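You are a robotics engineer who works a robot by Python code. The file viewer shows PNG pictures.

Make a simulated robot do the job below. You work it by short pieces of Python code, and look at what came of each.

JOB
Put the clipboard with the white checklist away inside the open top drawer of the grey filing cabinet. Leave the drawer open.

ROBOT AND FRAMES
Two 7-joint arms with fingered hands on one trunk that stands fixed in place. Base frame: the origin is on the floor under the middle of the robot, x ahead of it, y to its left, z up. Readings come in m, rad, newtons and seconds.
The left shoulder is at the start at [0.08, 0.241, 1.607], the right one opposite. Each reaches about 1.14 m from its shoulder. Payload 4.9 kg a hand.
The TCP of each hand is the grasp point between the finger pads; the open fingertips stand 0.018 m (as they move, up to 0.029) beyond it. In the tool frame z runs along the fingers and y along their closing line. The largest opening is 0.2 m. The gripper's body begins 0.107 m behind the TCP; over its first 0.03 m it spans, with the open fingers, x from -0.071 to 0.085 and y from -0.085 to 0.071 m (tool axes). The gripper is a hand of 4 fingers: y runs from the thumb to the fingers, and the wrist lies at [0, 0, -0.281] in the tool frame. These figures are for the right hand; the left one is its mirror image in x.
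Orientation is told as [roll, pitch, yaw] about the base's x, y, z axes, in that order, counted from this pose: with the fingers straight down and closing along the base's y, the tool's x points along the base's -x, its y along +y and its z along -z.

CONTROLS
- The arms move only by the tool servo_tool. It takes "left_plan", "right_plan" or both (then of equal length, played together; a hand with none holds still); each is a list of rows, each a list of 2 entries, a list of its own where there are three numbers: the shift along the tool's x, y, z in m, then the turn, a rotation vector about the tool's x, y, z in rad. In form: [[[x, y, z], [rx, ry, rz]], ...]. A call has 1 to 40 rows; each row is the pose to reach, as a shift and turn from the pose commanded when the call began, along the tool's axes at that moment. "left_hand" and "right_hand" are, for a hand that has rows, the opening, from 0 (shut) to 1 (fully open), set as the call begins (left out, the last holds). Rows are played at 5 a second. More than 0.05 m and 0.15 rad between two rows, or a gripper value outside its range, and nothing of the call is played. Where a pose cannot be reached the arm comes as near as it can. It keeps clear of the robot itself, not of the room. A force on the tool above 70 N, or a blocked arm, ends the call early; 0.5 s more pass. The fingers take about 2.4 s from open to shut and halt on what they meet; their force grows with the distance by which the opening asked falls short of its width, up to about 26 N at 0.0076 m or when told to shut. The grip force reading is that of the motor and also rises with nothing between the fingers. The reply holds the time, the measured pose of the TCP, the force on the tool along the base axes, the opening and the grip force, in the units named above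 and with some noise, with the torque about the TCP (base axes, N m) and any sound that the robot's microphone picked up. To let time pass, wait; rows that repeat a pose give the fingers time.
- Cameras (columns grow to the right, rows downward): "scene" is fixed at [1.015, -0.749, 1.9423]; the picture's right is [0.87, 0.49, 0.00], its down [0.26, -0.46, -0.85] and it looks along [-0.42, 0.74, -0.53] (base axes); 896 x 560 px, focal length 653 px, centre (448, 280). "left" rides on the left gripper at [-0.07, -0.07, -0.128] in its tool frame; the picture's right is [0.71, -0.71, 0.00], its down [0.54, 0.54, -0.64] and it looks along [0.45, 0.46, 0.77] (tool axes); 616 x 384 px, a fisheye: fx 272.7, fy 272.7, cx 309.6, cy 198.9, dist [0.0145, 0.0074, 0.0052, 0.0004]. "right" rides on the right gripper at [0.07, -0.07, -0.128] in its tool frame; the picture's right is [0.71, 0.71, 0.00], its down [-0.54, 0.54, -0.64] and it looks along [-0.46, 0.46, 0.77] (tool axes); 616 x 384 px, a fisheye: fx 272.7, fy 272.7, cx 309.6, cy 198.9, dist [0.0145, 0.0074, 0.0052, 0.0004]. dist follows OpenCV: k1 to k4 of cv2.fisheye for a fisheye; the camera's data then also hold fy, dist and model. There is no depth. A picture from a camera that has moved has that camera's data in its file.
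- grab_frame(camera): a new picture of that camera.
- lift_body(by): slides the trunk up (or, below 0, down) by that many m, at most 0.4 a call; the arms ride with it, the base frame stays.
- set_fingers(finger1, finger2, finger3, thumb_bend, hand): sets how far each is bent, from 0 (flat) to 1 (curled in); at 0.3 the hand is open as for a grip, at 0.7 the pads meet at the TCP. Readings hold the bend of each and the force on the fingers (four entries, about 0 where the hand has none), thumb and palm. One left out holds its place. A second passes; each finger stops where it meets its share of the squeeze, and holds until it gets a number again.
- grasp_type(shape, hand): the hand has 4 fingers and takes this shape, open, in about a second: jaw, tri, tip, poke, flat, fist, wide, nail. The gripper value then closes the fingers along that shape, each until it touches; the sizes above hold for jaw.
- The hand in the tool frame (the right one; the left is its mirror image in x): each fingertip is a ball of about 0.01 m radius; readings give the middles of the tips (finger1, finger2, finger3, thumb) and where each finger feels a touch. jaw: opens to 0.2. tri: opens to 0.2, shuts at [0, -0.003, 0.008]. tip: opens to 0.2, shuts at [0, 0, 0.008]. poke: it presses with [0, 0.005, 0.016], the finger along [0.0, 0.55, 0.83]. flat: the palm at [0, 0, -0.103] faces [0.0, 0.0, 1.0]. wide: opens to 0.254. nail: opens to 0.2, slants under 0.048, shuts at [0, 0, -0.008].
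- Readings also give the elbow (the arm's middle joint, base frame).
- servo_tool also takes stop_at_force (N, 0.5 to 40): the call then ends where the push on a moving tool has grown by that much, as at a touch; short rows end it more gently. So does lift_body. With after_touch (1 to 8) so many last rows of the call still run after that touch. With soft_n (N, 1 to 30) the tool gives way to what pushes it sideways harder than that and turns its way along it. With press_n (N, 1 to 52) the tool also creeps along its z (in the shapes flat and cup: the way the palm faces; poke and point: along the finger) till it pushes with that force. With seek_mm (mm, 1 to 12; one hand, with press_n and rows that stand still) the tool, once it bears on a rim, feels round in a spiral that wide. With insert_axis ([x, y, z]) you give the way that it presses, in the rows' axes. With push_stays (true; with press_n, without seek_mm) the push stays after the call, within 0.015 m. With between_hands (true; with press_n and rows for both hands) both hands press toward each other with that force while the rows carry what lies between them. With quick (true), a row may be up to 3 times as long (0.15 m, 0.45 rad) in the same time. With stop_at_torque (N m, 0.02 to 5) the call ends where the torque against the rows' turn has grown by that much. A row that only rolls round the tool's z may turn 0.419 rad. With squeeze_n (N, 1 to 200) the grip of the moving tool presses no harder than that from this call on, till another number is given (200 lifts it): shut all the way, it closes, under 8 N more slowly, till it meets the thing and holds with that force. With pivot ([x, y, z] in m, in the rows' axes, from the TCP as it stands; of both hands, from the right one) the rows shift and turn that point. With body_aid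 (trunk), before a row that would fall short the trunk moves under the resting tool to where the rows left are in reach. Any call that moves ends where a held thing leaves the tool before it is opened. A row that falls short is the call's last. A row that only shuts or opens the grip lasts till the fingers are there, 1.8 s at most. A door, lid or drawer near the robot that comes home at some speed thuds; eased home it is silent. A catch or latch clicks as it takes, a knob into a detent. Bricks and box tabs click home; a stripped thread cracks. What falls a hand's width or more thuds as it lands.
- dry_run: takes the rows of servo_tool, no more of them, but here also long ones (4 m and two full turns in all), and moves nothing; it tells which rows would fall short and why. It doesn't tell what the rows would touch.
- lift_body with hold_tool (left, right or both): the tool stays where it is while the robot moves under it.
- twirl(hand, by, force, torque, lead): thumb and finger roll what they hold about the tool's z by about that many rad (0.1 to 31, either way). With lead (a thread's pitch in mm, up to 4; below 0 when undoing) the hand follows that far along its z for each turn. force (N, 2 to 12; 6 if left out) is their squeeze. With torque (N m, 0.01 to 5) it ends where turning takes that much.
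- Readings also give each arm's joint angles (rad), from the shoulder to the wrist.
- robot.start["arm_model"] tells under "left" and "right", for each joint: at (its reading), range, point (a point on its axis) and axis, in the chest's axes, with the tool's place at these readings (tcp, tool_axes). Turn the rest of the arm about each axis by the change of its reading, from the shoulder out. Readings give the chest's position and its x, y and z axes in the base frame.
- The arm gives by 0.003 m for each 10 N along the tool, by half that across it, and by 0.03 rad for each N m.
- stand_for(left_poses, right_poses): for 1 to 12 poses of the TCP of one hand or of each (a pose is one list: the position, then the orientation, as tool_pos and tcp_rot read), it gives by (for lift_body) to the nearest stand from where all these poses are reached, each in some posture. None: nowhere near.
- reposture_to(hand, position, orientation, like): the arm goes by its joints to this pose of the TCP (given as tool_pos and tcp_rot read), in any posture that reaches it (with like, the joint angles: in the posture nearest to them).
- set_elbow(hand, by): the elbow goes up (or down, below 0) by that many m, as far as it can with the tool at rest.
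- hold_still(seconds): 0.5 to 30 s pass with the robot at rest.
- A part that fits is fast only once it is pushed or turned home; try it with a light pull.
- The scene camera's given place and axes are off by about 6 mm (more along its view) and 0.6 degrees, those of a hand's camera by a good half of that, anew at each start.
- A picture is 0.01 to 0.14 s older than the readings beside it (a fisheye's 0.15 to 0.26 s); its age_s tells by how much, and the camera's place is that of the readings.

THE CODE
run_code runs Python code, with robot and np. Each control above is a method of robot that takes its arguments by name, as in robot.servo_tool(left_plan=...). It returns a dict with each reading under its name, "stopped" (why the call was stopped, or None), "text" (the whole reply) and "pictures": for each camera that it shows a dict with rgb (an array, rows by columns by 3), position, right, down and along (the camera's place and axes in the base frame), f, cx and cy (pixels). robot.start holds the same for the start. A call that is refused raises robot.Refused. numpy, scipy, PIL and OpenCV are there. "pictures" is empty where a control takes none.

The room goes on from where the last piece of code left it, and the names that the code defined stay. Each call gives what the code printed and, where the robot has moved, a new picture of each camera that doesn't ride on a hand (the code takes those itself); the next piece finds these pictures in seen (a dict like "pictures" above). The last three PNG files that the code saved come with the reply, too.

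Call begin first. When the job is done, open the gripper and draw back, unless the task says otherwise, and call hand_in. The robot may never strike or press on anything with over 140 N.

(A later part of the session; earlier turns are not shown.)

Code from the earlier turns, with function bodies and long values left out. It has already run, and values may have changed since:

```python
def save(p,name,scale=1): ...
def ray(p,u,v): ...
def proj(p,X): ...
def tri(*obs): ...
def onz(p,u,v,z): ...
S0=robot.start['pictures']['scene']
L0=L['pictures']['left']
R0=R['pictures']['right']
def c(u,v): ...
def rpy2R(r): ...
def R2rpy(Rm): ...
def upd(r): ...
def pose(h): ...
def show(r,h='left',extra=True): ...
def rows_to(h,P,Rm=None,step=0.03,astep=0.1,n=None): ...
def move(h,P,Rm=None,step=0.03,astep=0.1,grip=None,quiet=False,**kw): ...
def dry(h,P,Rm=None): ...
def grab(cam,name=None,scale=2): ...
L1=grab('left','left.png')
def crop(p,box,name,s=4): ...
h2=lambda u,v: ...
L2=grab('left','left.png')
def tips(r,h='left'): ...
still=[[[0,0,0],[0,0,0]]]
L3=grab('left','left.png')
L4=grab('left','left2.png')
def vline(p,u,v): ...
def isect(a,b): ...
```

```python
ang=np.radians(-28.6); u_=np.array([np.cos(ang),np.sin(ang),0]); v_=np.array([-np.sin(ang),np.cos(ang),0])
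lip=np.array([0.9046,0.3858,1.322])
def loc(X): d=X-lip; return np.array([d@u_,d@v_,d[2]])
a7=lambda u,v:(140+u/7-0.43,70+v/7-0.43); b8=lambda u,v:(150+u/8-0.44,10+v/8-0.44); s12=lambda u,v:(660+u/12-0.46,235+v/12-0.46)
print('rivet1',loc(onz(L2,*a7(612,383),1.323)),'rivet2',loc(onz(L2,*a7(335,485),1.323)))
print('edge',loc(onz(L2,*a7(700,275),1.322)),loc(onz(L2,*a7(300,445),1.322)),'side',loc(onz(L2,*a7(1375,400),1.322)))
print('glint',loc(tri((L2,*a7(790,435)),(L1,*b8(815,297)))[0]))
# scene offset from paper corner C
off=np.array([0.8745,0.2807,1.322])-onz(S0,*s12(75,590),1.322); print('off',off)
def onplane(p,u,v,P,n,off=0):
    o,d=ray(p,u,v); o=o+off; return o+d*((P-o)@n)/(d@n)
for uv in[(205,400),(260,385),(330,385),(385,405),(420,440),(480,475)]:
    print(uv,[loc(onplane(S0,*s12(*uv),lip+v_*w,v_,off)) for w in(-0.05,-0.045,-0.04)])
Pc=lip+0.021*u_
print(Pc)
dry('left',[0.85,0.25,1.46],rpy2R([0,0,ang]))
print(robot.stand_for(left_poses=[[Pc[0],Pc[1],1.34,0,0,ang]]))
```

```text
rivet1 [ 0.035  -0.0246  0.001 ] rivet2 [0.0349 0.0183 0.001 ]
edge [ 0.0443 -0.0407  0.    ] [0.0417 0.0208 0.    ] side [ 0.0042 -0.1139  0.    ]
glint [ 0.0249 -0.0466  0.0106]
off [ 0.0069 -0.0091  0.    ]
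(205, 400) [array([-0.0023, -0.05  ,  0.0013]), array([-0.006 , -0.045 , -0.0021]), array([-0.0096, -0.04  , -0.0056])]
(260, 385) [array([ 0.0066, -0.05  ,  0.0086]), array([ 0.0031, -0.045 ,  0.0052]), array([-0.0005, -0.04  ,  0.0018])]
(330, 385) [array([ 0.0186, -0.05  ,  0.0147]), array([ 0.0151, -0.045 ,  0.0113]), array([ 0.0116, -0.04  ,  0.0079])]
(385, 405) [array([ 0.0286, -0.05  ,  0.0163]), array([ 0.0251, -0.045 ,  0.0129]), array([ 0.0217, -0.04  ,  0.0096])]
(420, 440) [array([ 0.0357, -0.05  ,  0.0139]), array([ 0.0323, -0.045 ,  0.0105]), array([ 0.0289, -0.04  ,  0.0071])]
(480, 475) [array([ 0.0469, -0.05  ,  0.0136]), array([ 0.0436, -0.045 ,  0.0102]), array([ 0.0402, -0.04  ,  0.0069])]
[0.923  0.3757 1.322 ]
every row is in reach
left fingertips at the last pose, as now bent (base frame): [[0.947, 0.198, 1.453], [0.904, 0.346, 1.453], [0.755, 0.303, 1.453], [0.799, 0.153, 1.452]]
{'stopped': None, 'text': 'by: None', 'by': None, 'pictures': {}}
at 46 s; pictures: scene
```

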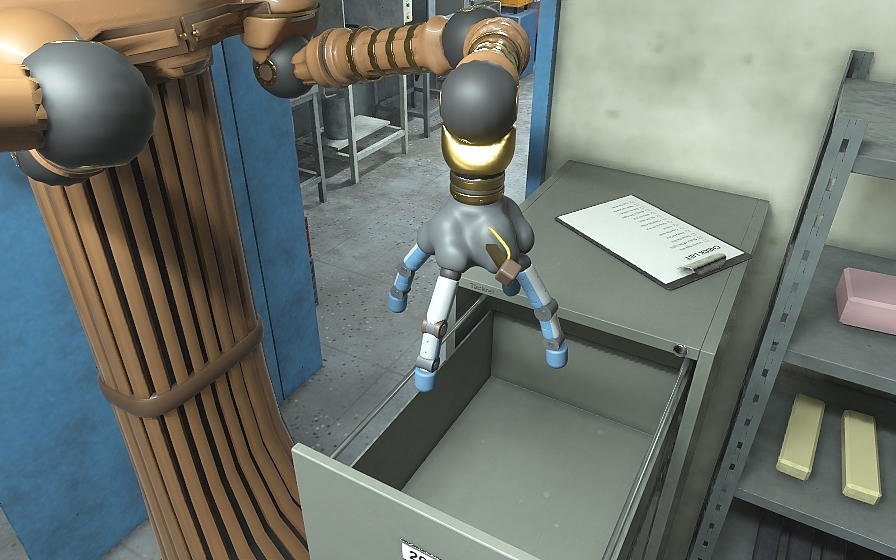

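```python
c0=np.array([0.8015,0.441])
r=move('left',[0.77,0.15,1.47],rpy2R([0,0,ang/2]),grip=0.8,quiet=True)
r=move('left',[c0[0],c0[1],1.40],rpy2R([0,0,ang]))
r=move('left',[c0[0],c0[1],1.355],rpy2R([0,0,ang]),step=0.015);tips(r)
robot.hold_still(seconds=0.5)
L5=grab('left','left.png')
r=move('left',[c0[0],c0[1],1.33],rpy2R([0,0,ang]),step=0.002,stop_at_force=3);tips(r)
print(r['text'])
```

```text
t 52.2 stopped None pos [0.7998, 0.4411, 1.4036] rot [-0.003, 0.0, -0.495] F [1.0, -0.2, -0.4] T [0.0, 0.02, 0.01] w 0.1587 g 0.1
   bend [0.38, 0.38, 0.38, 0.38] ff [0.0, 0.0, 0.1, 0.1, 0.0, 0.0] q [0.88, 1.7, -1.564, 1.255, -1.449, 1.613, -1.688] elbow [0.3962, 0.556, 1.6634]
t 53.4 stopped None pos [0.8023, 0.4402, 1.3542] rot [0.001, -0.001, -0.494] F [-1.6, 0.0, 0.6] T [-0.03, 0.01, 0.01] w 0.1587 g 0.1
   bend [0.38, 0.38, 0.38, 0.38] ff [0.0, 0.0, 0.0, 0.0, 0.0, 0.0] q [0.883, 1.646, -1.606, 1.274, -1.492, 1.553, -1.676] elbow [0.394, 0.5592, 1.6338]
  w 0.1587 bend [0.38, 0.38, 0.38, 0.38] tips [[-0.0887, 0.0003, 0.0078], [0.0002, 0.0902, 0.0087], [0.0901, -0.0003, 0.0074], [-0.0008, -0.0896, 0.0077]] jaw
t 56.1 stopped stopped in row 8 (left hand): the force on the tool changed by as much as was asked; the commanded pose now lies on the row's line, as far along as the tool got pos [0.8023, 0.4419, 1.3418] rot [0.001, -0.003, -0.501] F [-0.3, 0.0, 0.0] T [0.04, 0.0, 0.01] w 0.1588 g 0.0
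   bend [0.38, 0.38, 0.38, 0.38] ff [0.0, 0.1, 0.2, 0.0, 0.0, 0.0] q [0.883, 1.635, -1.613, 1.271, -1.499, 1.543, -1.688] elbow [0.395, 0.5609, 1.634]
  w 0.1588 bend [0.38, 0.38, 0.38, 0.38] tips [[-0.09, -0.0007, 0.0084], [0.0002, 0.0902, 0.0087], [0.0901, -0.0003, 0.0074], [-0.0008, -0.0896, 0.0077]] jaw
time: 56.1
left_tool_pos: [0.8023, 0.4419, 1.3418]
left_tcp_rot: [0.001, -0.003, -0.501]
left_force: [-0.3, 0.0, 0.0]
left_ft_torque: [0.04, 0.0, 0.01]
left_width: 0.1588
left_grip_force: 0.0
left_shape: jaw
left_bend: [0.38, 0.38, 0.38, 0.38]
left_finger forces: [0.0, 0.1, 0.2, 0.0, 0.0, 0.0]
left_fingertips: [[-0.09, -0.0007, 0.0084], [0.0002, 0.0902, 0.0087], [0.0901, -0.0003, 0.0074], [-0.0008, -0.0896, 0.0077]]
left_joint angles: [0.883, 1.635, -1.613, 1.271, -1.499, 1.543, -1.688]
left_elbow: [0.395, 0.5609, 1.634]
right_tool_pos: [0.3269, -0.8004, 1.5493]
right_tcp_rot: [0.001, -0.001, -0.6]
right_force: [0.4, 0.2, -0.6]
right_ft_torque: [-0.03, -0.02, 0.0]
right_width: 0.1997
right_grip_force: 0.1
right_shape: jaw
right_bend: [0.3, 0.3, 0.3, 0.3]
right_finger forces: [0.1, 0.0, 0.1, 0.1, 0.0, 0.0]
right_fingertips: [[0.1086, -0.0004, 0.0079], [-0.0005, 0.109, 0.008], [-0.1096, 0.0, 0.0076], [0.0, -0.1091, 0.0077]]
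right_joint angles: [0.335, 1.925, 1.415, 1.635, 1.21, 1.695, 0.15]
right_elbow: [0.462, -0.4148, 1.7669]
left joints allow a turn about the tool's z of: [1.222, -4.712]
trunk travel left (down, up): [-0.624, 0.216]
chest position: [0.0073, -0.0006, 1.6062]
chest axes: [[1.0, 0.0, -0.0048], [0.0, 1.0, 0.0003], [0.0048, -0.0003, 1.0]]
stopped in row 8 (left hand): the force on the tool changed by as much as was asked; the commanded pose now lies on the row's line, as far along as the tool got
at 56 s; pictures: scene, left.png
```

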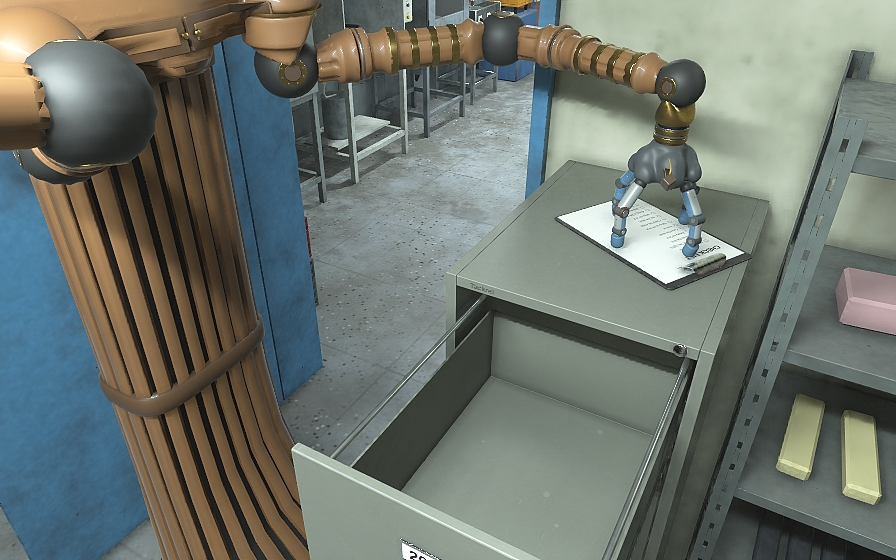

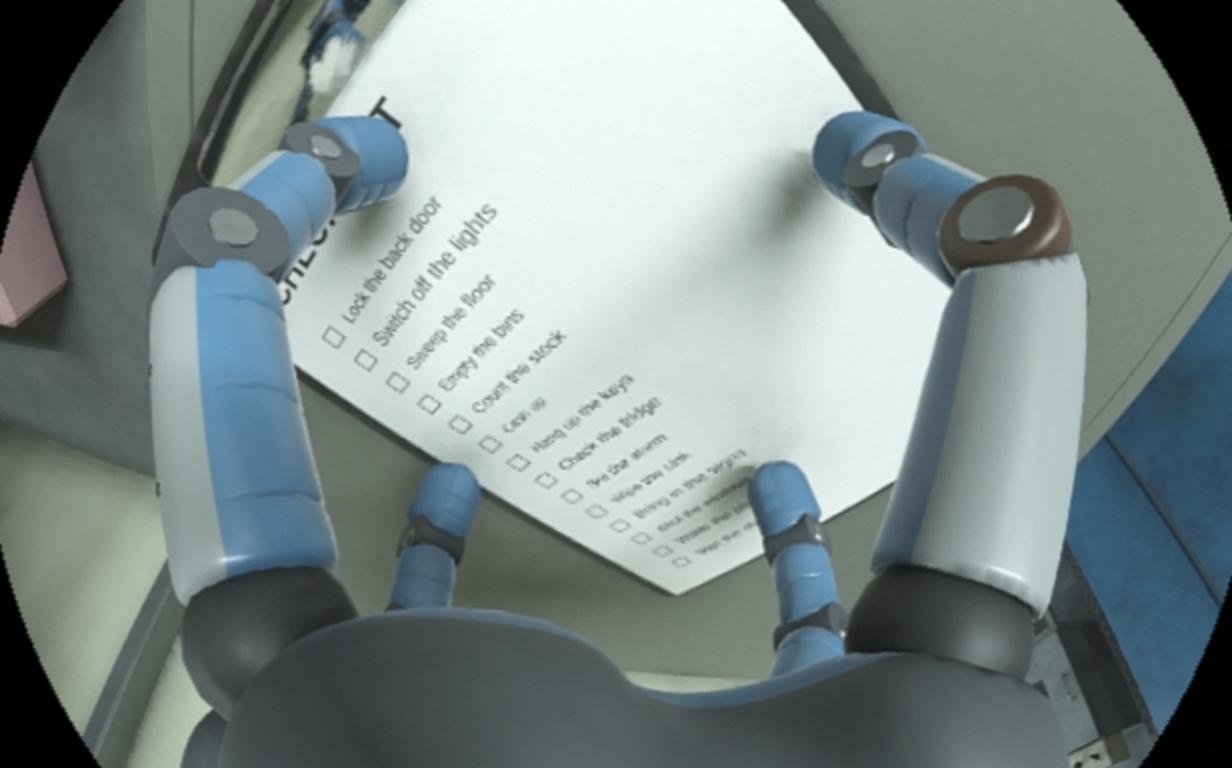

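```python
r=upd(robot.servo_tool(left_plan=still*3,press_n=8));show(r)
p,_=pose('left')
r=move('left',[0.72,0.36,p[2]],rpy2R([0,0,np.radians(5)]),step=0.008,astep=0.035,press_n=8);tips(r)
L6=grab('left','left.png')
```

```text
t 57.1 stopped None pos [0.802, 0.4416, 1.3414] rot [0.003, -0.003, -0.501] F [-0.1, 0.2, 8.4] T [0.0, 0.06, -0.02] w 0.1583 g 0.2
   bend [0.38, 0.38, 0.38, 0.38] ff [3.9, 0.0, 4.4, 0.0, 0.0, 0.0] q [0.881, 1.634, -1.614, 1.267, -1.501, 1.543, -1.689] elbow [0.3979, 0.558, 1.6328]
   >> left_touch: [[-0.0942, -0.0019, 0.0183], -, [0.0945, -0.0022, 0.0177], -]
t 61.0 stopped None pos [0.7208, 0.3606, 1.341] rot [0.008, -0.012, 0.082] F [1.9, 1.6, 7.4] T [0.41, -0.43, -0.04] w 0.1599 g 0.1
   bend [0.38, 0.37, 0.38, 0.38] ff [4.4, 3.2, 0.0, 0.0, 0.0, 0.0] q [0.976, 1.665, -1.623, 1.66, -1.497, 1.504, -0.808] elbow [0.3638, 0.5834, 1.6453]
   >> left_touch: [[-0.0931, -0.0034, 0.0188], [0.0054, 0.0953, 0.0179], -, -]
  w 0.1599 bend [0.38, 0.37, 0.38, 0.38] tips [[-0.0897, -0.0014, 0.0081], [-0.0004, 0.0921, 0.0081], [0.0901, -0.0003, 0.0074], [-0.0008, -0.0896, 0.0077]] jaw
at 61 s; pictures: scene, left.png
```

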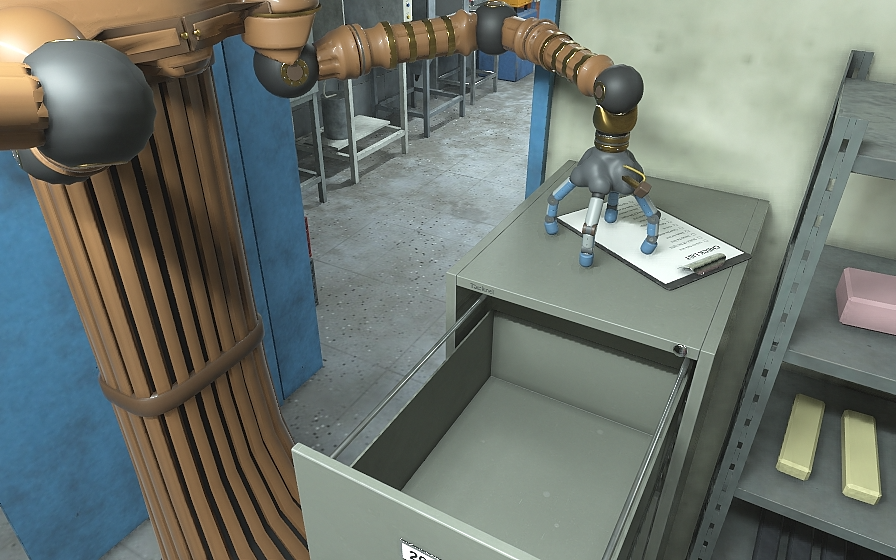

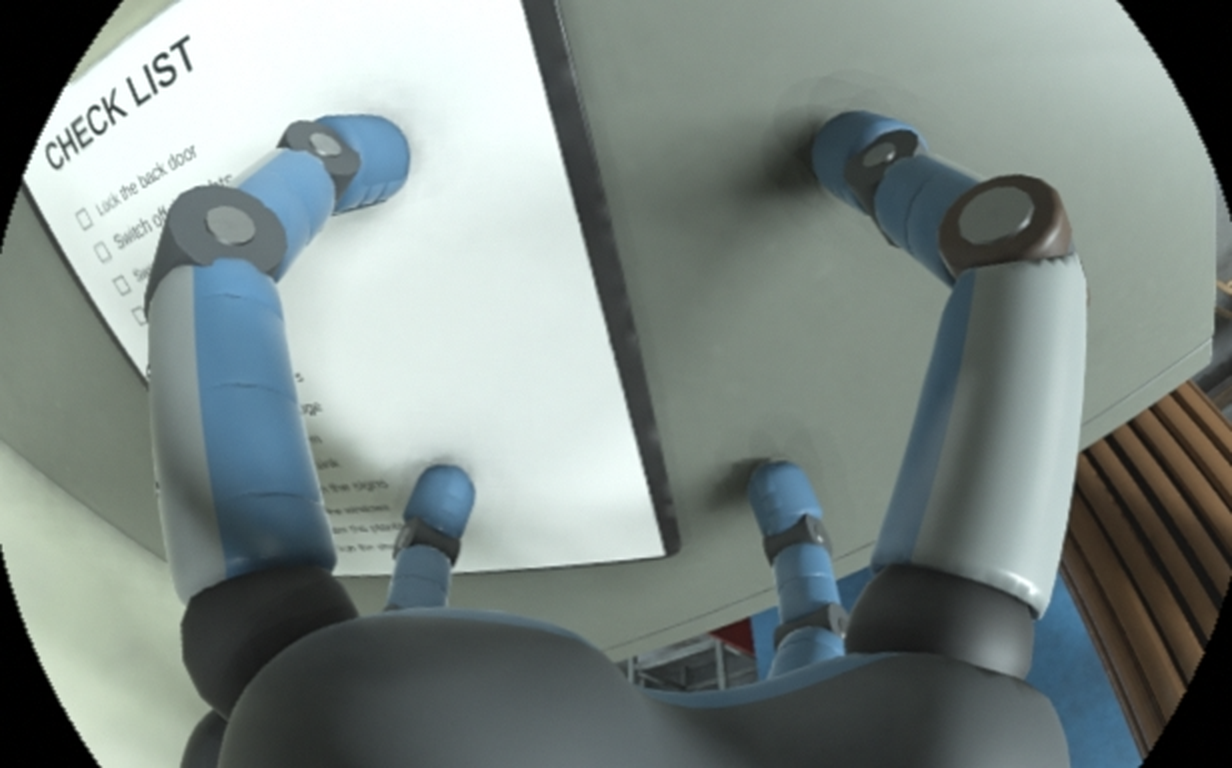

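```python
p,Rm=pose('left')
r=move('left',[p[0],p[1],1.39],step=0.012,quiet=True)
r=upd(robot.grasp_type(shape='wide',hand='left'))
yaw1=ang+np.pi/4
r=move('left',[c0[0]-0.01*u_[0],c0[1]-0.01*u_[1],1.38],rpy2R([0,0,yaw1]),grip=0.95,quiet=True)
r=move('left',[c0[0]-0.01*u_[0],c0[1]-0.01*u_[1],1.342],rpy2R([0,0,yaw1]),step=0.012);tips(r)
r=move('left',[c0[0]-0.01*u_[0],c0[1]-0.01*u_[1],1.32],rpy2R([0,0,yaw1]),step=0.002,stop_at_force=3);tips(r)
r=upd(robot.servo_tool(left_plan=still*3,press_n=8));show(r)
L6=grab('left','left.png')
```

```text
t 66.5 stopped None pos [0.7918, 0.4428, 1.3422] rot [0.003, -0.001, 0.29] F [-0.4, 0.4, -0.1] T [0.0, 0.02, 0.0] w 0.2395 g 0.1
   bend [0.16, 0.17, 0.17, 0.0] ff [0.1, 0.1, 0.0, 0.0, 0.0, 0.0] q [0.902, 1.655, -1.641, 1.306, -1.477, 1.524, -0.883] elbow [0.3906, 0.5654, 1.6412]
  w 0.2395 bend [0.16, 0.17, 0.17, 0.0] tips [[-0.1313, 0.0001, -0.0051], [-0.0002, 0.1307, -0.0043], [0.1299, -0.0004, -0.006], [0.0, -0.1313, -0.0056]] wide
t 69.1 stopped stopped in row 11 (left hand): the force on the tool changed by as much as was asked; the commanded pose now lies on the row's line, as far along as the tool got pos [0.7926, 0.4432, 1.3288] rot [0.001, -0.001, 0.29] F [-0.2, 0.3, 1.3] T [0.0, 0.0, 0.0] w 0.2426 g 0.2
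   bend [0.16, 0.16, 0.17, 0.0] ff [0.2, 0.1, 0.5, 0.1, 0.2, 0.0] q [0.902, 1.639, -1.651, 1.306, -1.487, 1.508, -0.883] elbow [0.3882, 0.5668, 1.6321]
   >> left_touch: [[-0.131, 0.0005, 0.0043], -, [0.1301, -0.0003, 0.0038], -]
  w 0.2426 bend [0.16, 0.16, 0.17, 0.0] tips [[-0.1309, -0.0002, -0.0061], [0.0, 0.1306, -0.005], [0.1299, -0.0004, -0.006], [0.0001, -0.1297, -0.0057]] wide
t 70.0 stopped None pos [0.7938, 0.445, 1.3265] rot [0.002, -0.004, 0.284] F [-0.2, 0.7, 7.7] T [-0.01, -0.03, 0.12] w 0.2424 g 0.1
   bend [0.16, 0.16, 0.16, 0.0] ff [2.2, 1.5, 1.9, 0.0, 1.8, 0.0] q [0.901, 1.637, -1.653, 1.3, -1.489, 1.506, -0.892] elbow [0.3884, 0.5621, 1.6328]
   >> left_touch: [[-0.1306, -0.0005, 0.0025], [0.0003, 0.1306, 0.003], [0.1319, 0.0002, 0.0021], [0.0, -0.1307, 0.002]]
at 70 s; pictures: scene, left.png
```

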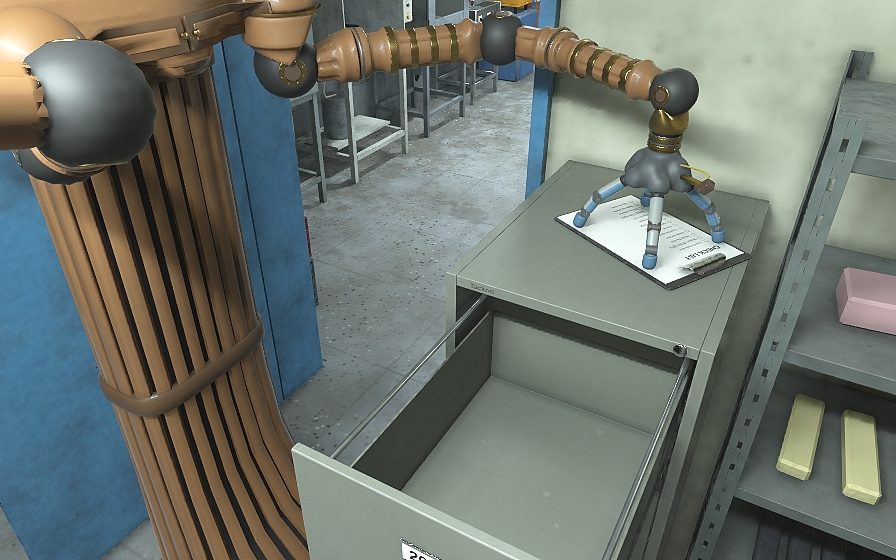

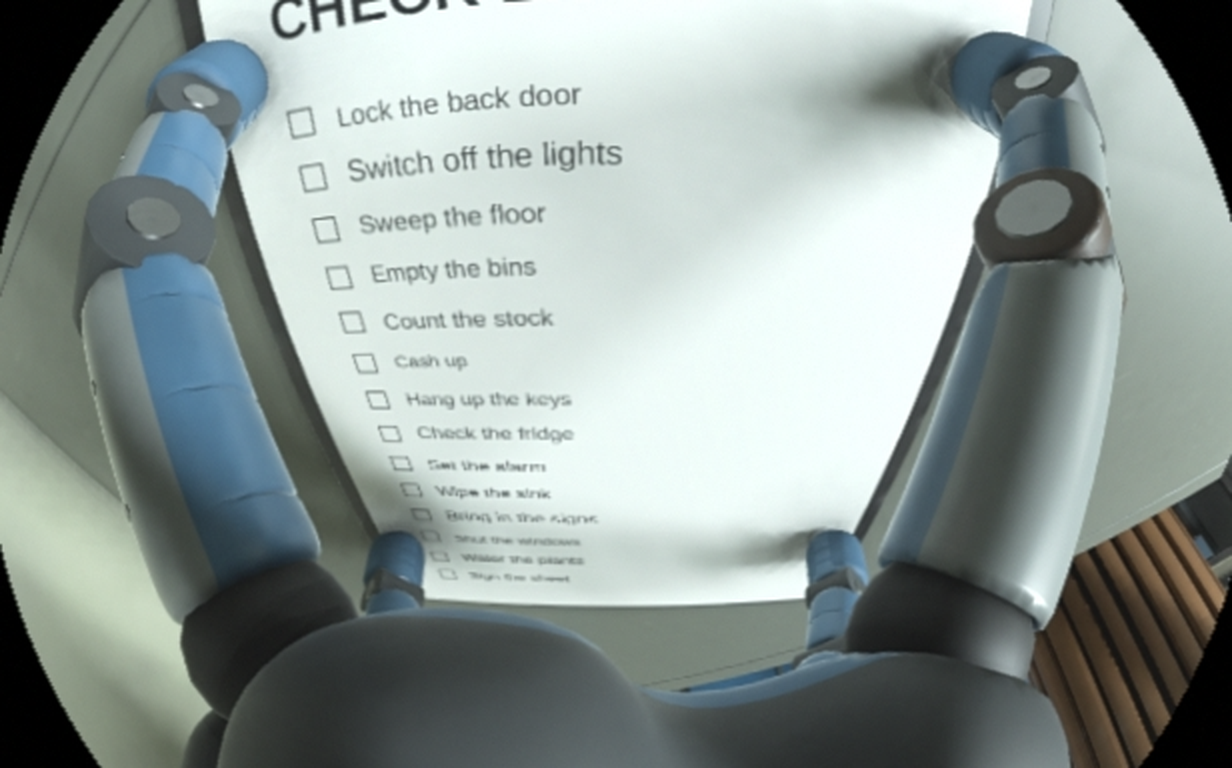

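```python
p,_=pose('left')
r=move('left',[p[0]-0.03,p[1]-0.02,p[2]],rpy2R([0,0,yaw1+0.12]),step=0.005,astep=0.02,press_n=8);tips(r)
L7=grab('left','left.png')
```

```text
t 72.1 stopped None pos [0.7632, 0.4254, 1.3253] rot [-0.001, 0.0, 0.398] F [3.2, 1.0, 6.9] T [0.15, 0.08, -0.28] w 0.2423 g 0.1
   bend [0.16, 0.16, 0.16, 0.0] ff [2.2, 2.3, 2.3, 0.0, 1.0, 0.0] q [0.953, 1.646, -1.653, 1.442, -1.487, 1.494, -0.688] elbow [0.3719, 0.5801, 1.6359]
   >> left_touch: [[-0.1309, 0.0002, 0.0022], [-0.0004, 0.1308, 0.002], [0.1307, -0.0002, 0.0023], [0.0004, -0.1311, 0.0018]]
  w 0.2423 bend [0.16, 0.16, 0.16, 0.0] tips [[-0.1309, -0.0002, -0.0061], [0.0002, 0.1313, -0.0055], [0.131, -0.0002, -0.0057], [0.0001, -0.1307, -0.0066]] wide
at 72 s; pictures: scene, left.png
```

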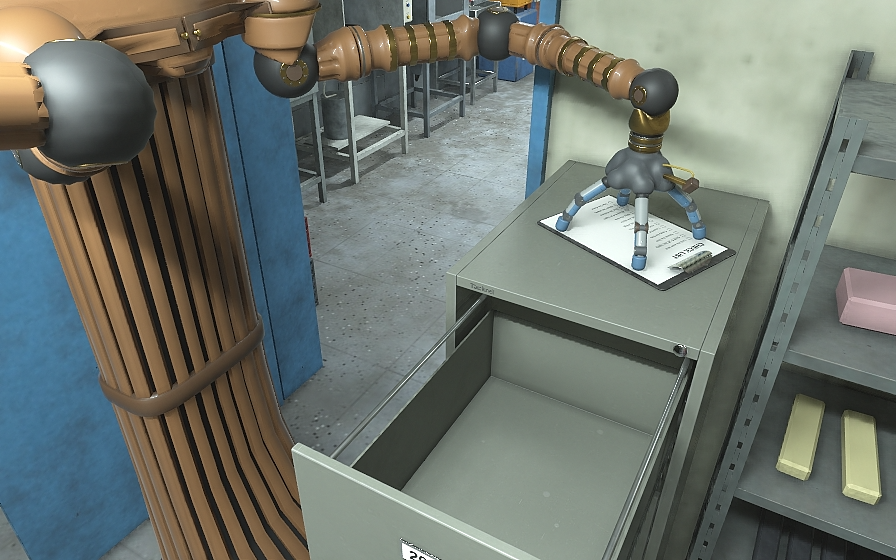

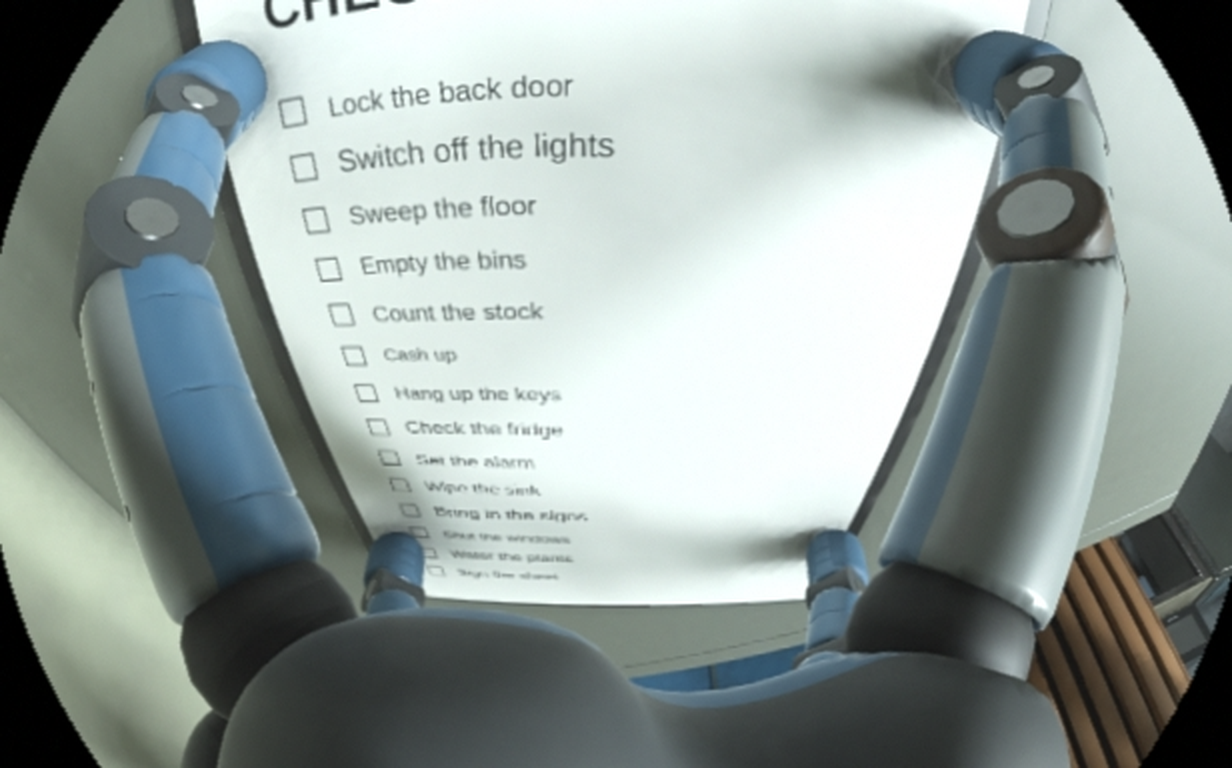

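```python
p,_=pose('left')
r=move('left',[0.68,0.285,p[2]],rpy2R([0,0,np.pi/2]),step=0.006,astep=0.032,press_n=8);tips(r)
L7=grab('left','left.png')
```

```text
t 80.0 stopped None pos [0.683, 0.2845, 1.3255] rot [-0.003, -0.006, 1.571] F [0.0, 0.5, 6.0] T [0.19, -0.34, -0.22] w 0.2402 g 0.2
   bend [0.15, 0.17, 0.17, 0.0] ff [2.4, 0.0, 0.5, 0.0, 2.9, 0.1] q [0.925, 1.709, -1.684, 1.815, -1.471, 1.428, 0.876] elbow [0.3843, 0.5719, 1.6626]
   >> left_touch: [[-0.1321, -0.0019, 0.0013], -, [0.1299, 0.0, 0.004], [0.0001, -0.1317, 0.0005]]
  w 0.2402 bend [0.15, 0.17, 0.17, 0.0] tips [[-0.1317, -0.002, -0.0055], [0.0, 0.1295, -0.0052], [0.1295, -0.0003, -0.0049], [-0.0001, -0.1319, -0.0063]] wide
at 80 s; pictures: scene, left.png
```

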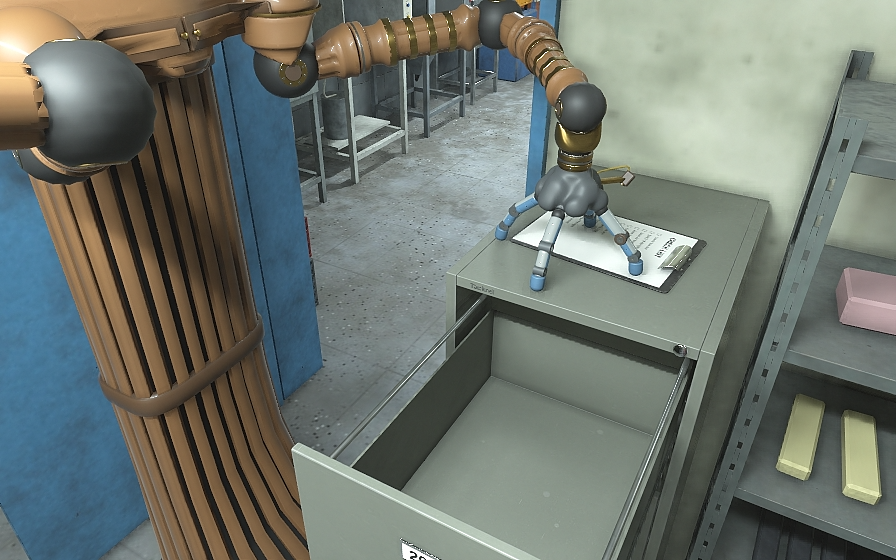

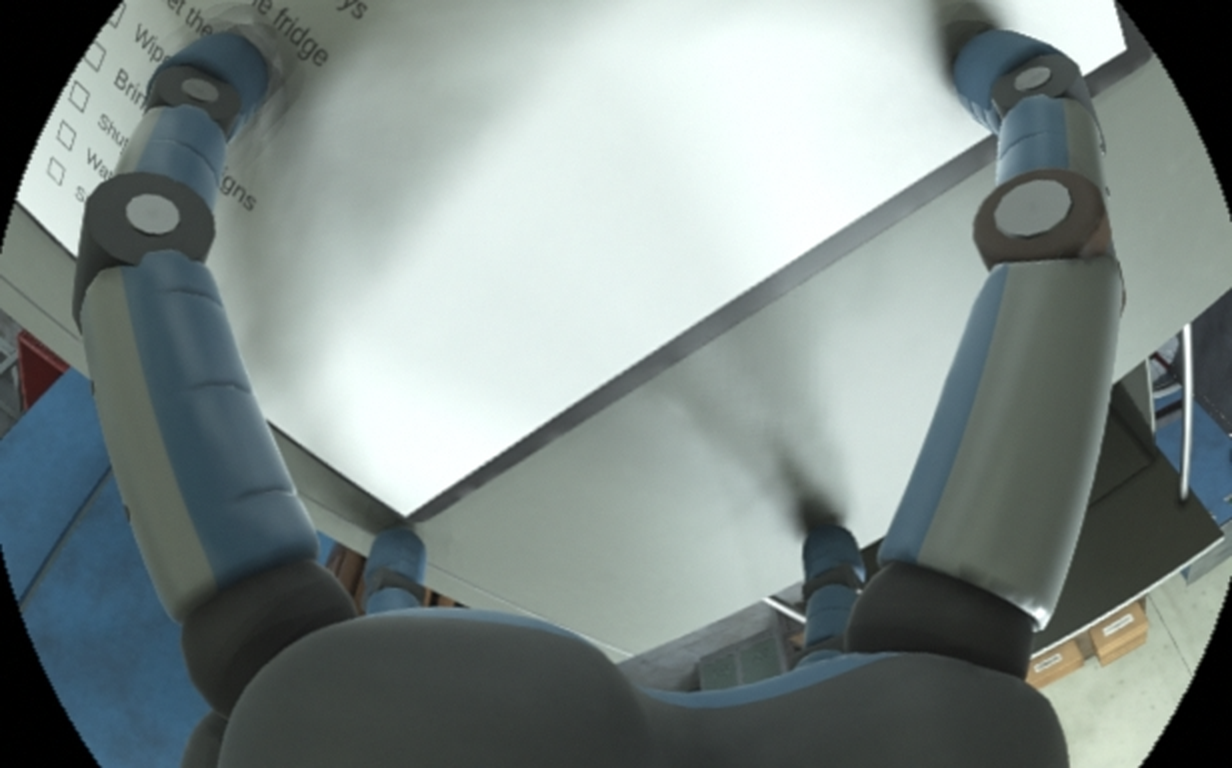

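```python
p,_=pose('left')
r=move('left',[p[0],p[1],1.40],step=0.012,quiet=True)
r=move('left',[0.77,0.36,1.50],rpy2R([0,0,0.78]))
robot.hold_still(seconds=0.5)
L8=grab('left','left.png')
```

```text
t 83.9 stopped None pos [0.7714, 0.3603, 1.499] rot [-0.005, 0.007, 0.776] F [-0.3, -0.7, -0.6] T [0.02, 0.0, 0.0] w 0.2419 g 0.1
   bend [0.16, 0.17, 0.17, 0.0] ff [0.0, 0.0, 0.0, 0.0, 0.1, 0.0] q [0.86, 1.824, -1.485, 1.384, -1.332, 1.691, -0.246] elbow [0.3914, 0.5417, 1.7207]
at 84 s; pictures: scene, left.png
```

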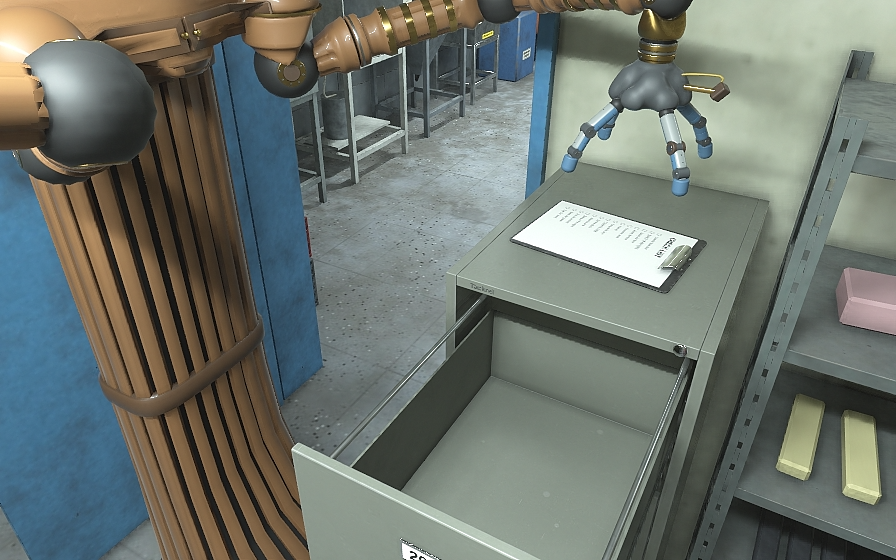

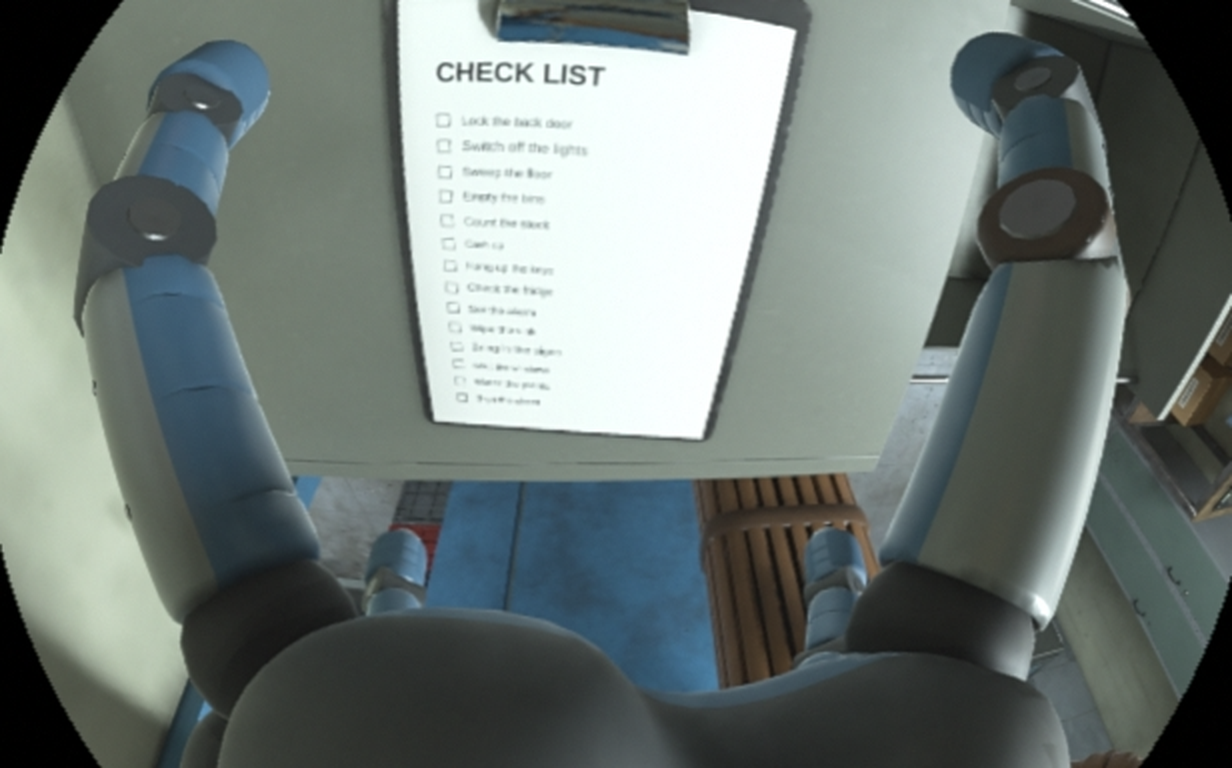

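```python
ZT=1.3235
pA=onz(L8,*h2(435,420),ZT);pB=onz(L8,*h2(703,437),ZT);pC=onz(L8,*h2(795,29),ZT)
lC=onz(L8,*h2(689,54),ZT);lD=onz(L8,*h2(499,41),ZT)
print(pA,pB,pC,lC,lD,np.linalg.norm(pA-pB),np.linalg.norm(pB-pC),np.linalg.norm(lC-lD))
ang=np.arctan2(*(pC-pB)[[1,0]]);print(np.degrees(ang),np.degrees(np.arctan2(*(pA-pB)[[1,0]]))-90)
u_=np.array([np.cos(ang),np.sin(ang),0]); v_=np.array([-np.sin(ang),np.cos(ang),0])
lip=(lC+lD)/2; cb=(pA+pC)/2+0.007*u_; print('lip',lip,'centre',cb)
print('edges',[ (onz(L8,*h2(*uv),ZT)-cb)@v_ for uv in[(389,120),(408,300),(793,120),(752,300)]])
print('corner',onz(L8,*h2(875,471),1.32))
Pc=lip+0.021*u_
dry('left',[Pc[0],Pc[1],1.341],rpy2R([0,0,ang]))
```

```text
[0.5939 0.5056 1.3235] [0.5739 0.2963 1.3235] [0.8665 0.2666 1.3235] [0.8482 0.3229 1.3235] [0.858  0.4222 1.3235] 0.21028703847514643 0.2940958790721292 0.09972749065158823
-5.799628955170101 -5.466411216101122
lip [0.8531 0.3726 1.3235] centre [0.7372 0.3854 1.3235]
edges [np.float64(0.11247035874513543), np.float64(0.11165603895014536), np.float64(-0.11403725495034643), np.float64(-0.11458127329568141)]
corner [0.5221 0.1296 1.32  ]
every row is in reach
left fingertips at the last pose, as now bent (base frame): [[1.004, 0.359, 1.349], [0.886, 0.501, 1.348], [0.744, 0.384, 1.347], [0.861, 0.242, 1.347]]
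at 84 s; pictures: scene
```

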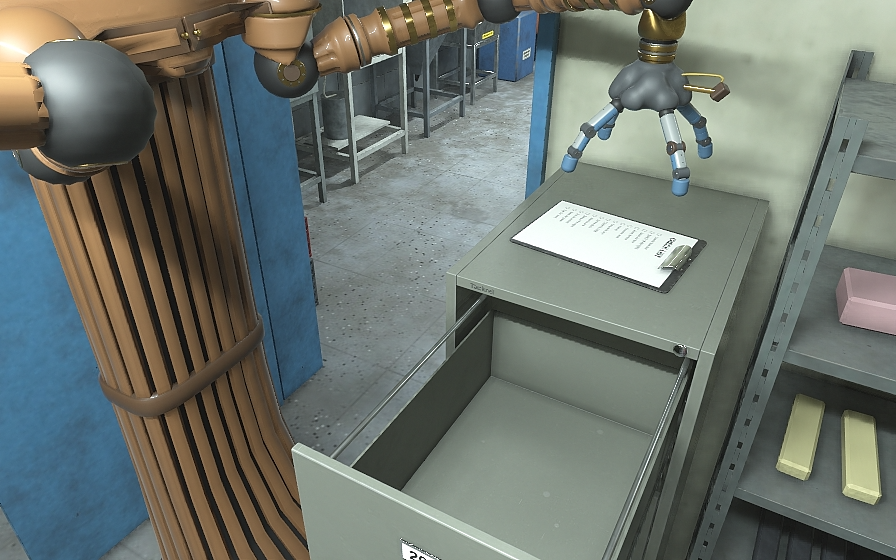

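```python
r=upd(robot.grasp_type(shape='tip',hand='left'))
r=upd(robot.servo_tool(left_plan=still*4,left_hand=0.62));tips(r)
r=upd(robot.set_fingers(finger1=1.0,hand='left'))
r=upd(robot.hold_still(seconds=2));tips(r)
r=move('left',[Pc[0],Pc[1],1.40],rpy2R([0,0,ang]))
r=move('left',[Pc[0],Pc[1],1.355],rpy2R([0,0,ang]),step=0.012);tips(r)
robot.hold_still(seconds=0.5)
L9=grab('left','left.png')
S=grab('scene');crop(S,(600,170,760,310),'crop.png',7)
```

```text
w 0.1246 bend [0.0, 0.45, 0.0, 0.45] tips [[-0.1431, 0.0006, -0.0105], [-0.0002, 0.0716, 0.0091], [0.1466, 0.0003, -0.0121], [-0.0004, -0.072, 0.0082]] tip
  w 0.0566 bend [0.71, 0.45, 0.0, 0.45] tips [[-0.0034, 0.0, 0.0095], [-0.0002, 0.0716, 0.0091], [0.1466, 0.0003, -0.0121], [-0.0004, -0.072, 0.0082]] fingers
t 93.5 stopped None pos [0.8745, 0.3694, 1.3989] rot [0.0, 0.0, -0.102] F [-0.1, 0.7, -0.8] T [0.01, 0.03, 0.01] w 0.0656 g 0.0
   bend [0.85, 0.45, 0.0, 0.45] ff [0.0, 0.0, 0.1, 0.1, 0.0, 0.0] q [0.628, 1.681, -1.573, 0.962, -1.48, 1.627, -1.339] elbow [0.4622, 0.4692, 1.6556]
t 95.0 stopped None pos [0.873, 0.3712, 1.3571] rot [0.0, -0.002, -0.102] F [-0.2, -0.5, -0.4] T [-0.01, 0.0, 0.01] w 0.0773 g 0.0
   bend [0.94, 0.45, 0.0, 0.45] ff [0.1, 0.0, 0.0, 0.0, 0.0, 0.1] q [0.641, 1.635, -1.597, 0.988, -1.504, 1.578, -1.326] elbow [0.4627, 0.472, 1.6339]
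  w 0.0773 bend [0.94, 0.45, 0.0, 0.45] tips [[0.0268, -0.0006, -0.0423], [-0.0002, 0.0716, 0.0091], [0.1466, 0.0003, -0.0121], [-0.0004, -0.072, 0.0082]] fingers
at 95 s; pictures: scene, left.png, crop.png
```

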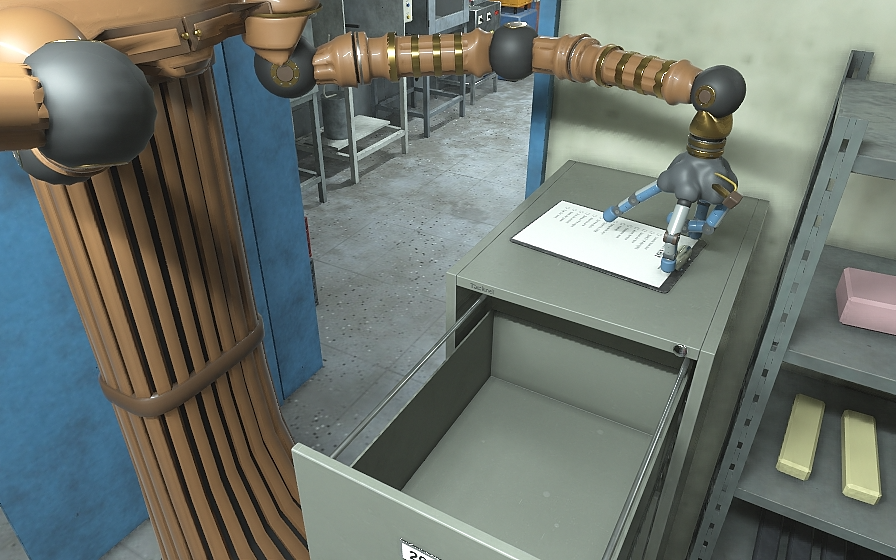

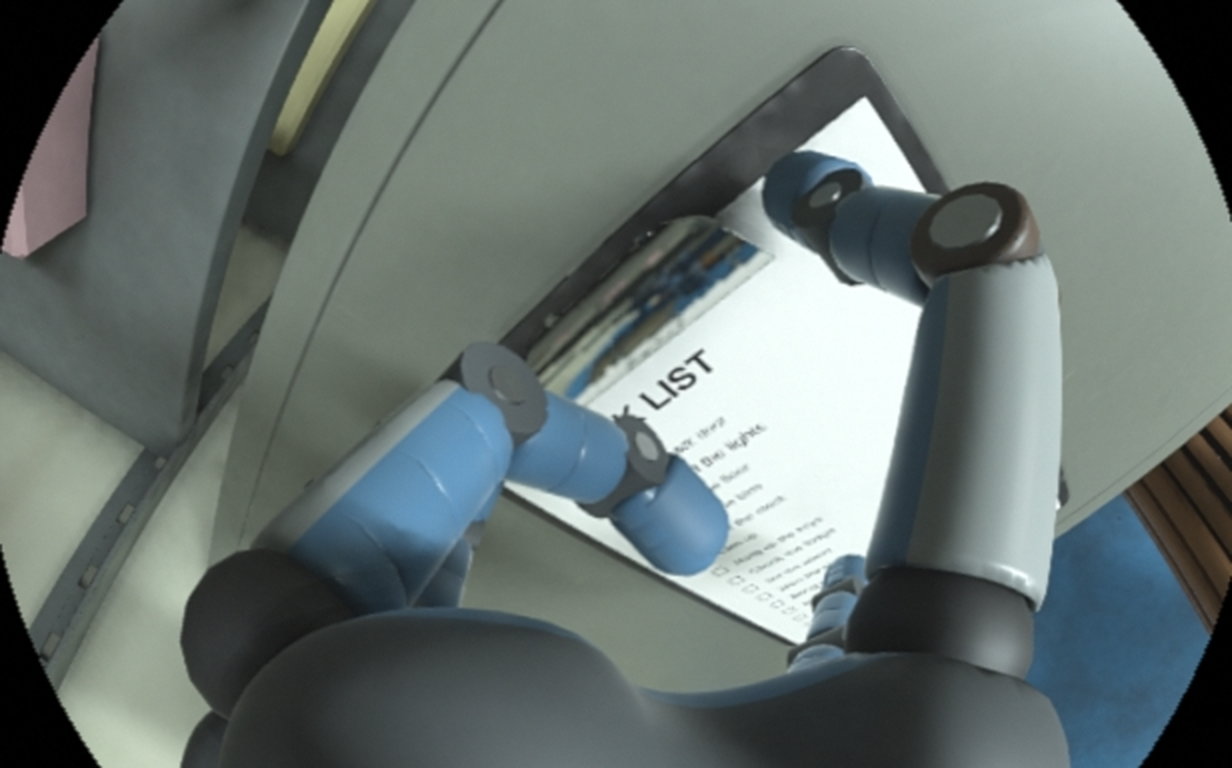

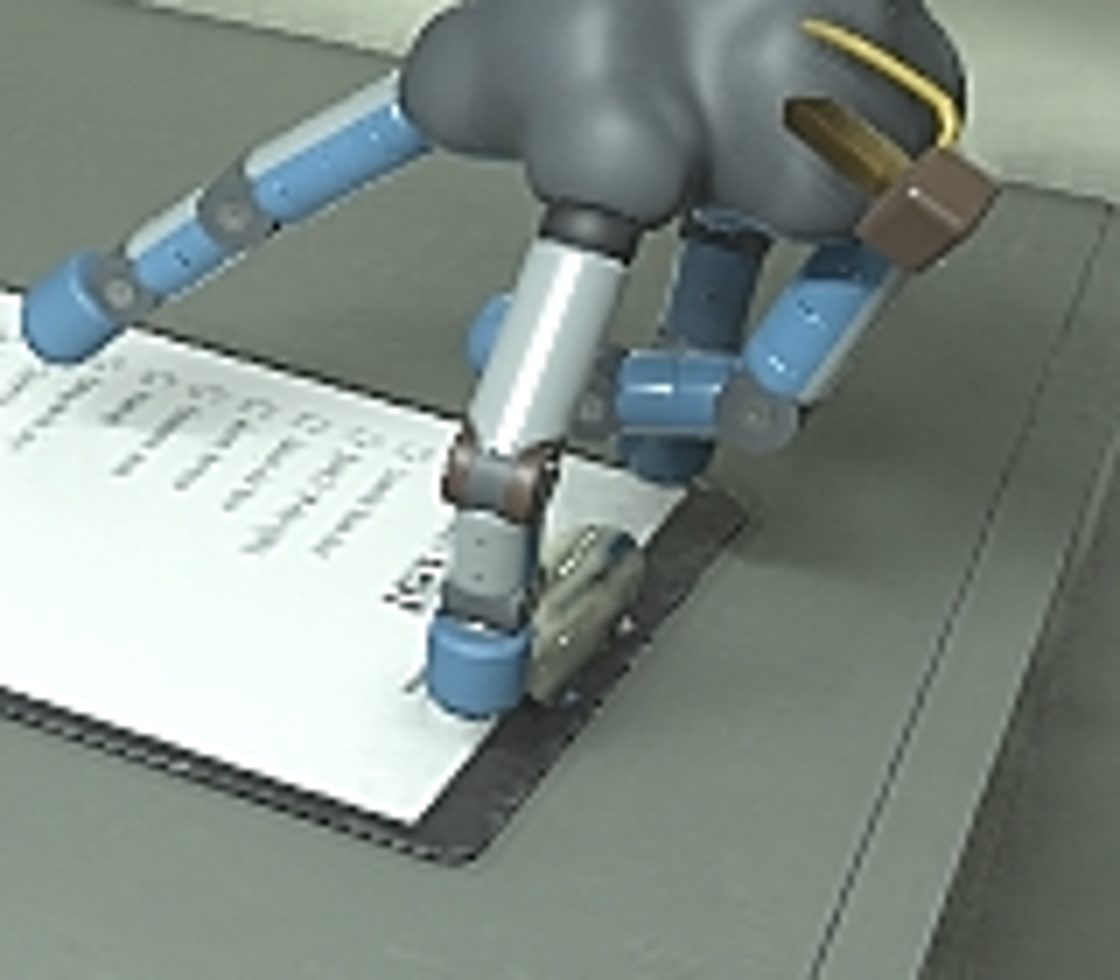

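```python
r=move('left',[Pc[0],Pc[1],1.335],rpy2R([0,0,ang]),step=0.0015,stop_at_force=2.5)
r=upd(robot.set_fingers(finger2=0.7,thumb_bend=0.7,hand='left'));show(r);tips(r)
r=upd(robot.hold_still(seconds=1.5));show(r);tips(r)
L9=grab('left','left.png')
S=grab('scene');crop(S,(600,170,760,310),'crop.png',7)
```

```text
t 98.1 stopped stopped in row 10 (left hand): the force on the tool changed by as much as was asked; the commanded pose now lies on the row's line, as far along as the tool got pos [0.8746, 0.3708, 1.3433] rot [0.0, -0.002, -0.102] F [-0.1, 0.0, 0.2] T [0.01, 0.01, -0.04] w 0.0861 g 0.1
   bend [1.0, 0.45, 0.0, 0.45] ff [0.0, 0.1, 0.0, 0.0, 0.0, 0.0] q [0.639, 1.621, -1.604, 0.988, -1.511, 1.564, -1.325] elbow [0.4624, 0.4747, 1.6283]
t 99.3 stopped None pos [0.8727, 0.3665, 1.3519] rot [-0.017, -0.004, -0.105] F [-1.6, -5.2, 14.8] T [-0.37, 0.04, -0.03] w 0.0823 g 10.0
   bend [1.0, 0.49, 0.0, 0.61] ff [0.0, 6.6, 0.0, 0.1, 14.0, 0.1] q [0.634, 1.621, -1.595, 0.972, -1.499, 1.569, -1.337] elbow [0.4658, 0.4713, 1.6261]
   >> left_touch: [-, [0.0022, 0.0565, 0.021], -, [0.0008, -0.0525, 0.0206]]
  w 0.0823 bend [1.0, 0.49, 0.0, 0.61] tips [[0.0261, -0.0002, -0.0571], [-0.0003, 0.0602, 0.0147], [0.1466, 0.0003, -0.0121], [-0.0003, -0.0551, 0.0187]] fingers
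t 100.8 stopped None pos [0.8736, 0.3647, 1.3522] rot [-0.008, -0.005, -0.106] F [-0.6, -7.2, 17.0] T [-0.2, 0.05, -0.03] w 0.0813 g 13.0
   bend [1.0, 0.47, 0.0, 0.63] ff [0.0, 10.2, 0.0, 0.0, 15.6, 0.0] q [0.632, 1.625, -1.597, 0.972, -1.503, 1.569, -1.335] elbow [0.4664, 0.4706, 1.6292]
   >> left_touch: [-, [0.0008, 0.0599, 0.022], -, [0.0006, -0.0498, 0.0226]]
  w 0.0813 bend [1.0, 0.47, 0.0, 0.63] tips [[0.0261, -0.0002, -0.0571], [0.0007, 0.0623, 0.017], [0.1466, 0.0003, -0.0121], [0.0001, -0.0513, 0.0183]] fingers
at 101 s; pictures: scene, left.png, crop.png
```

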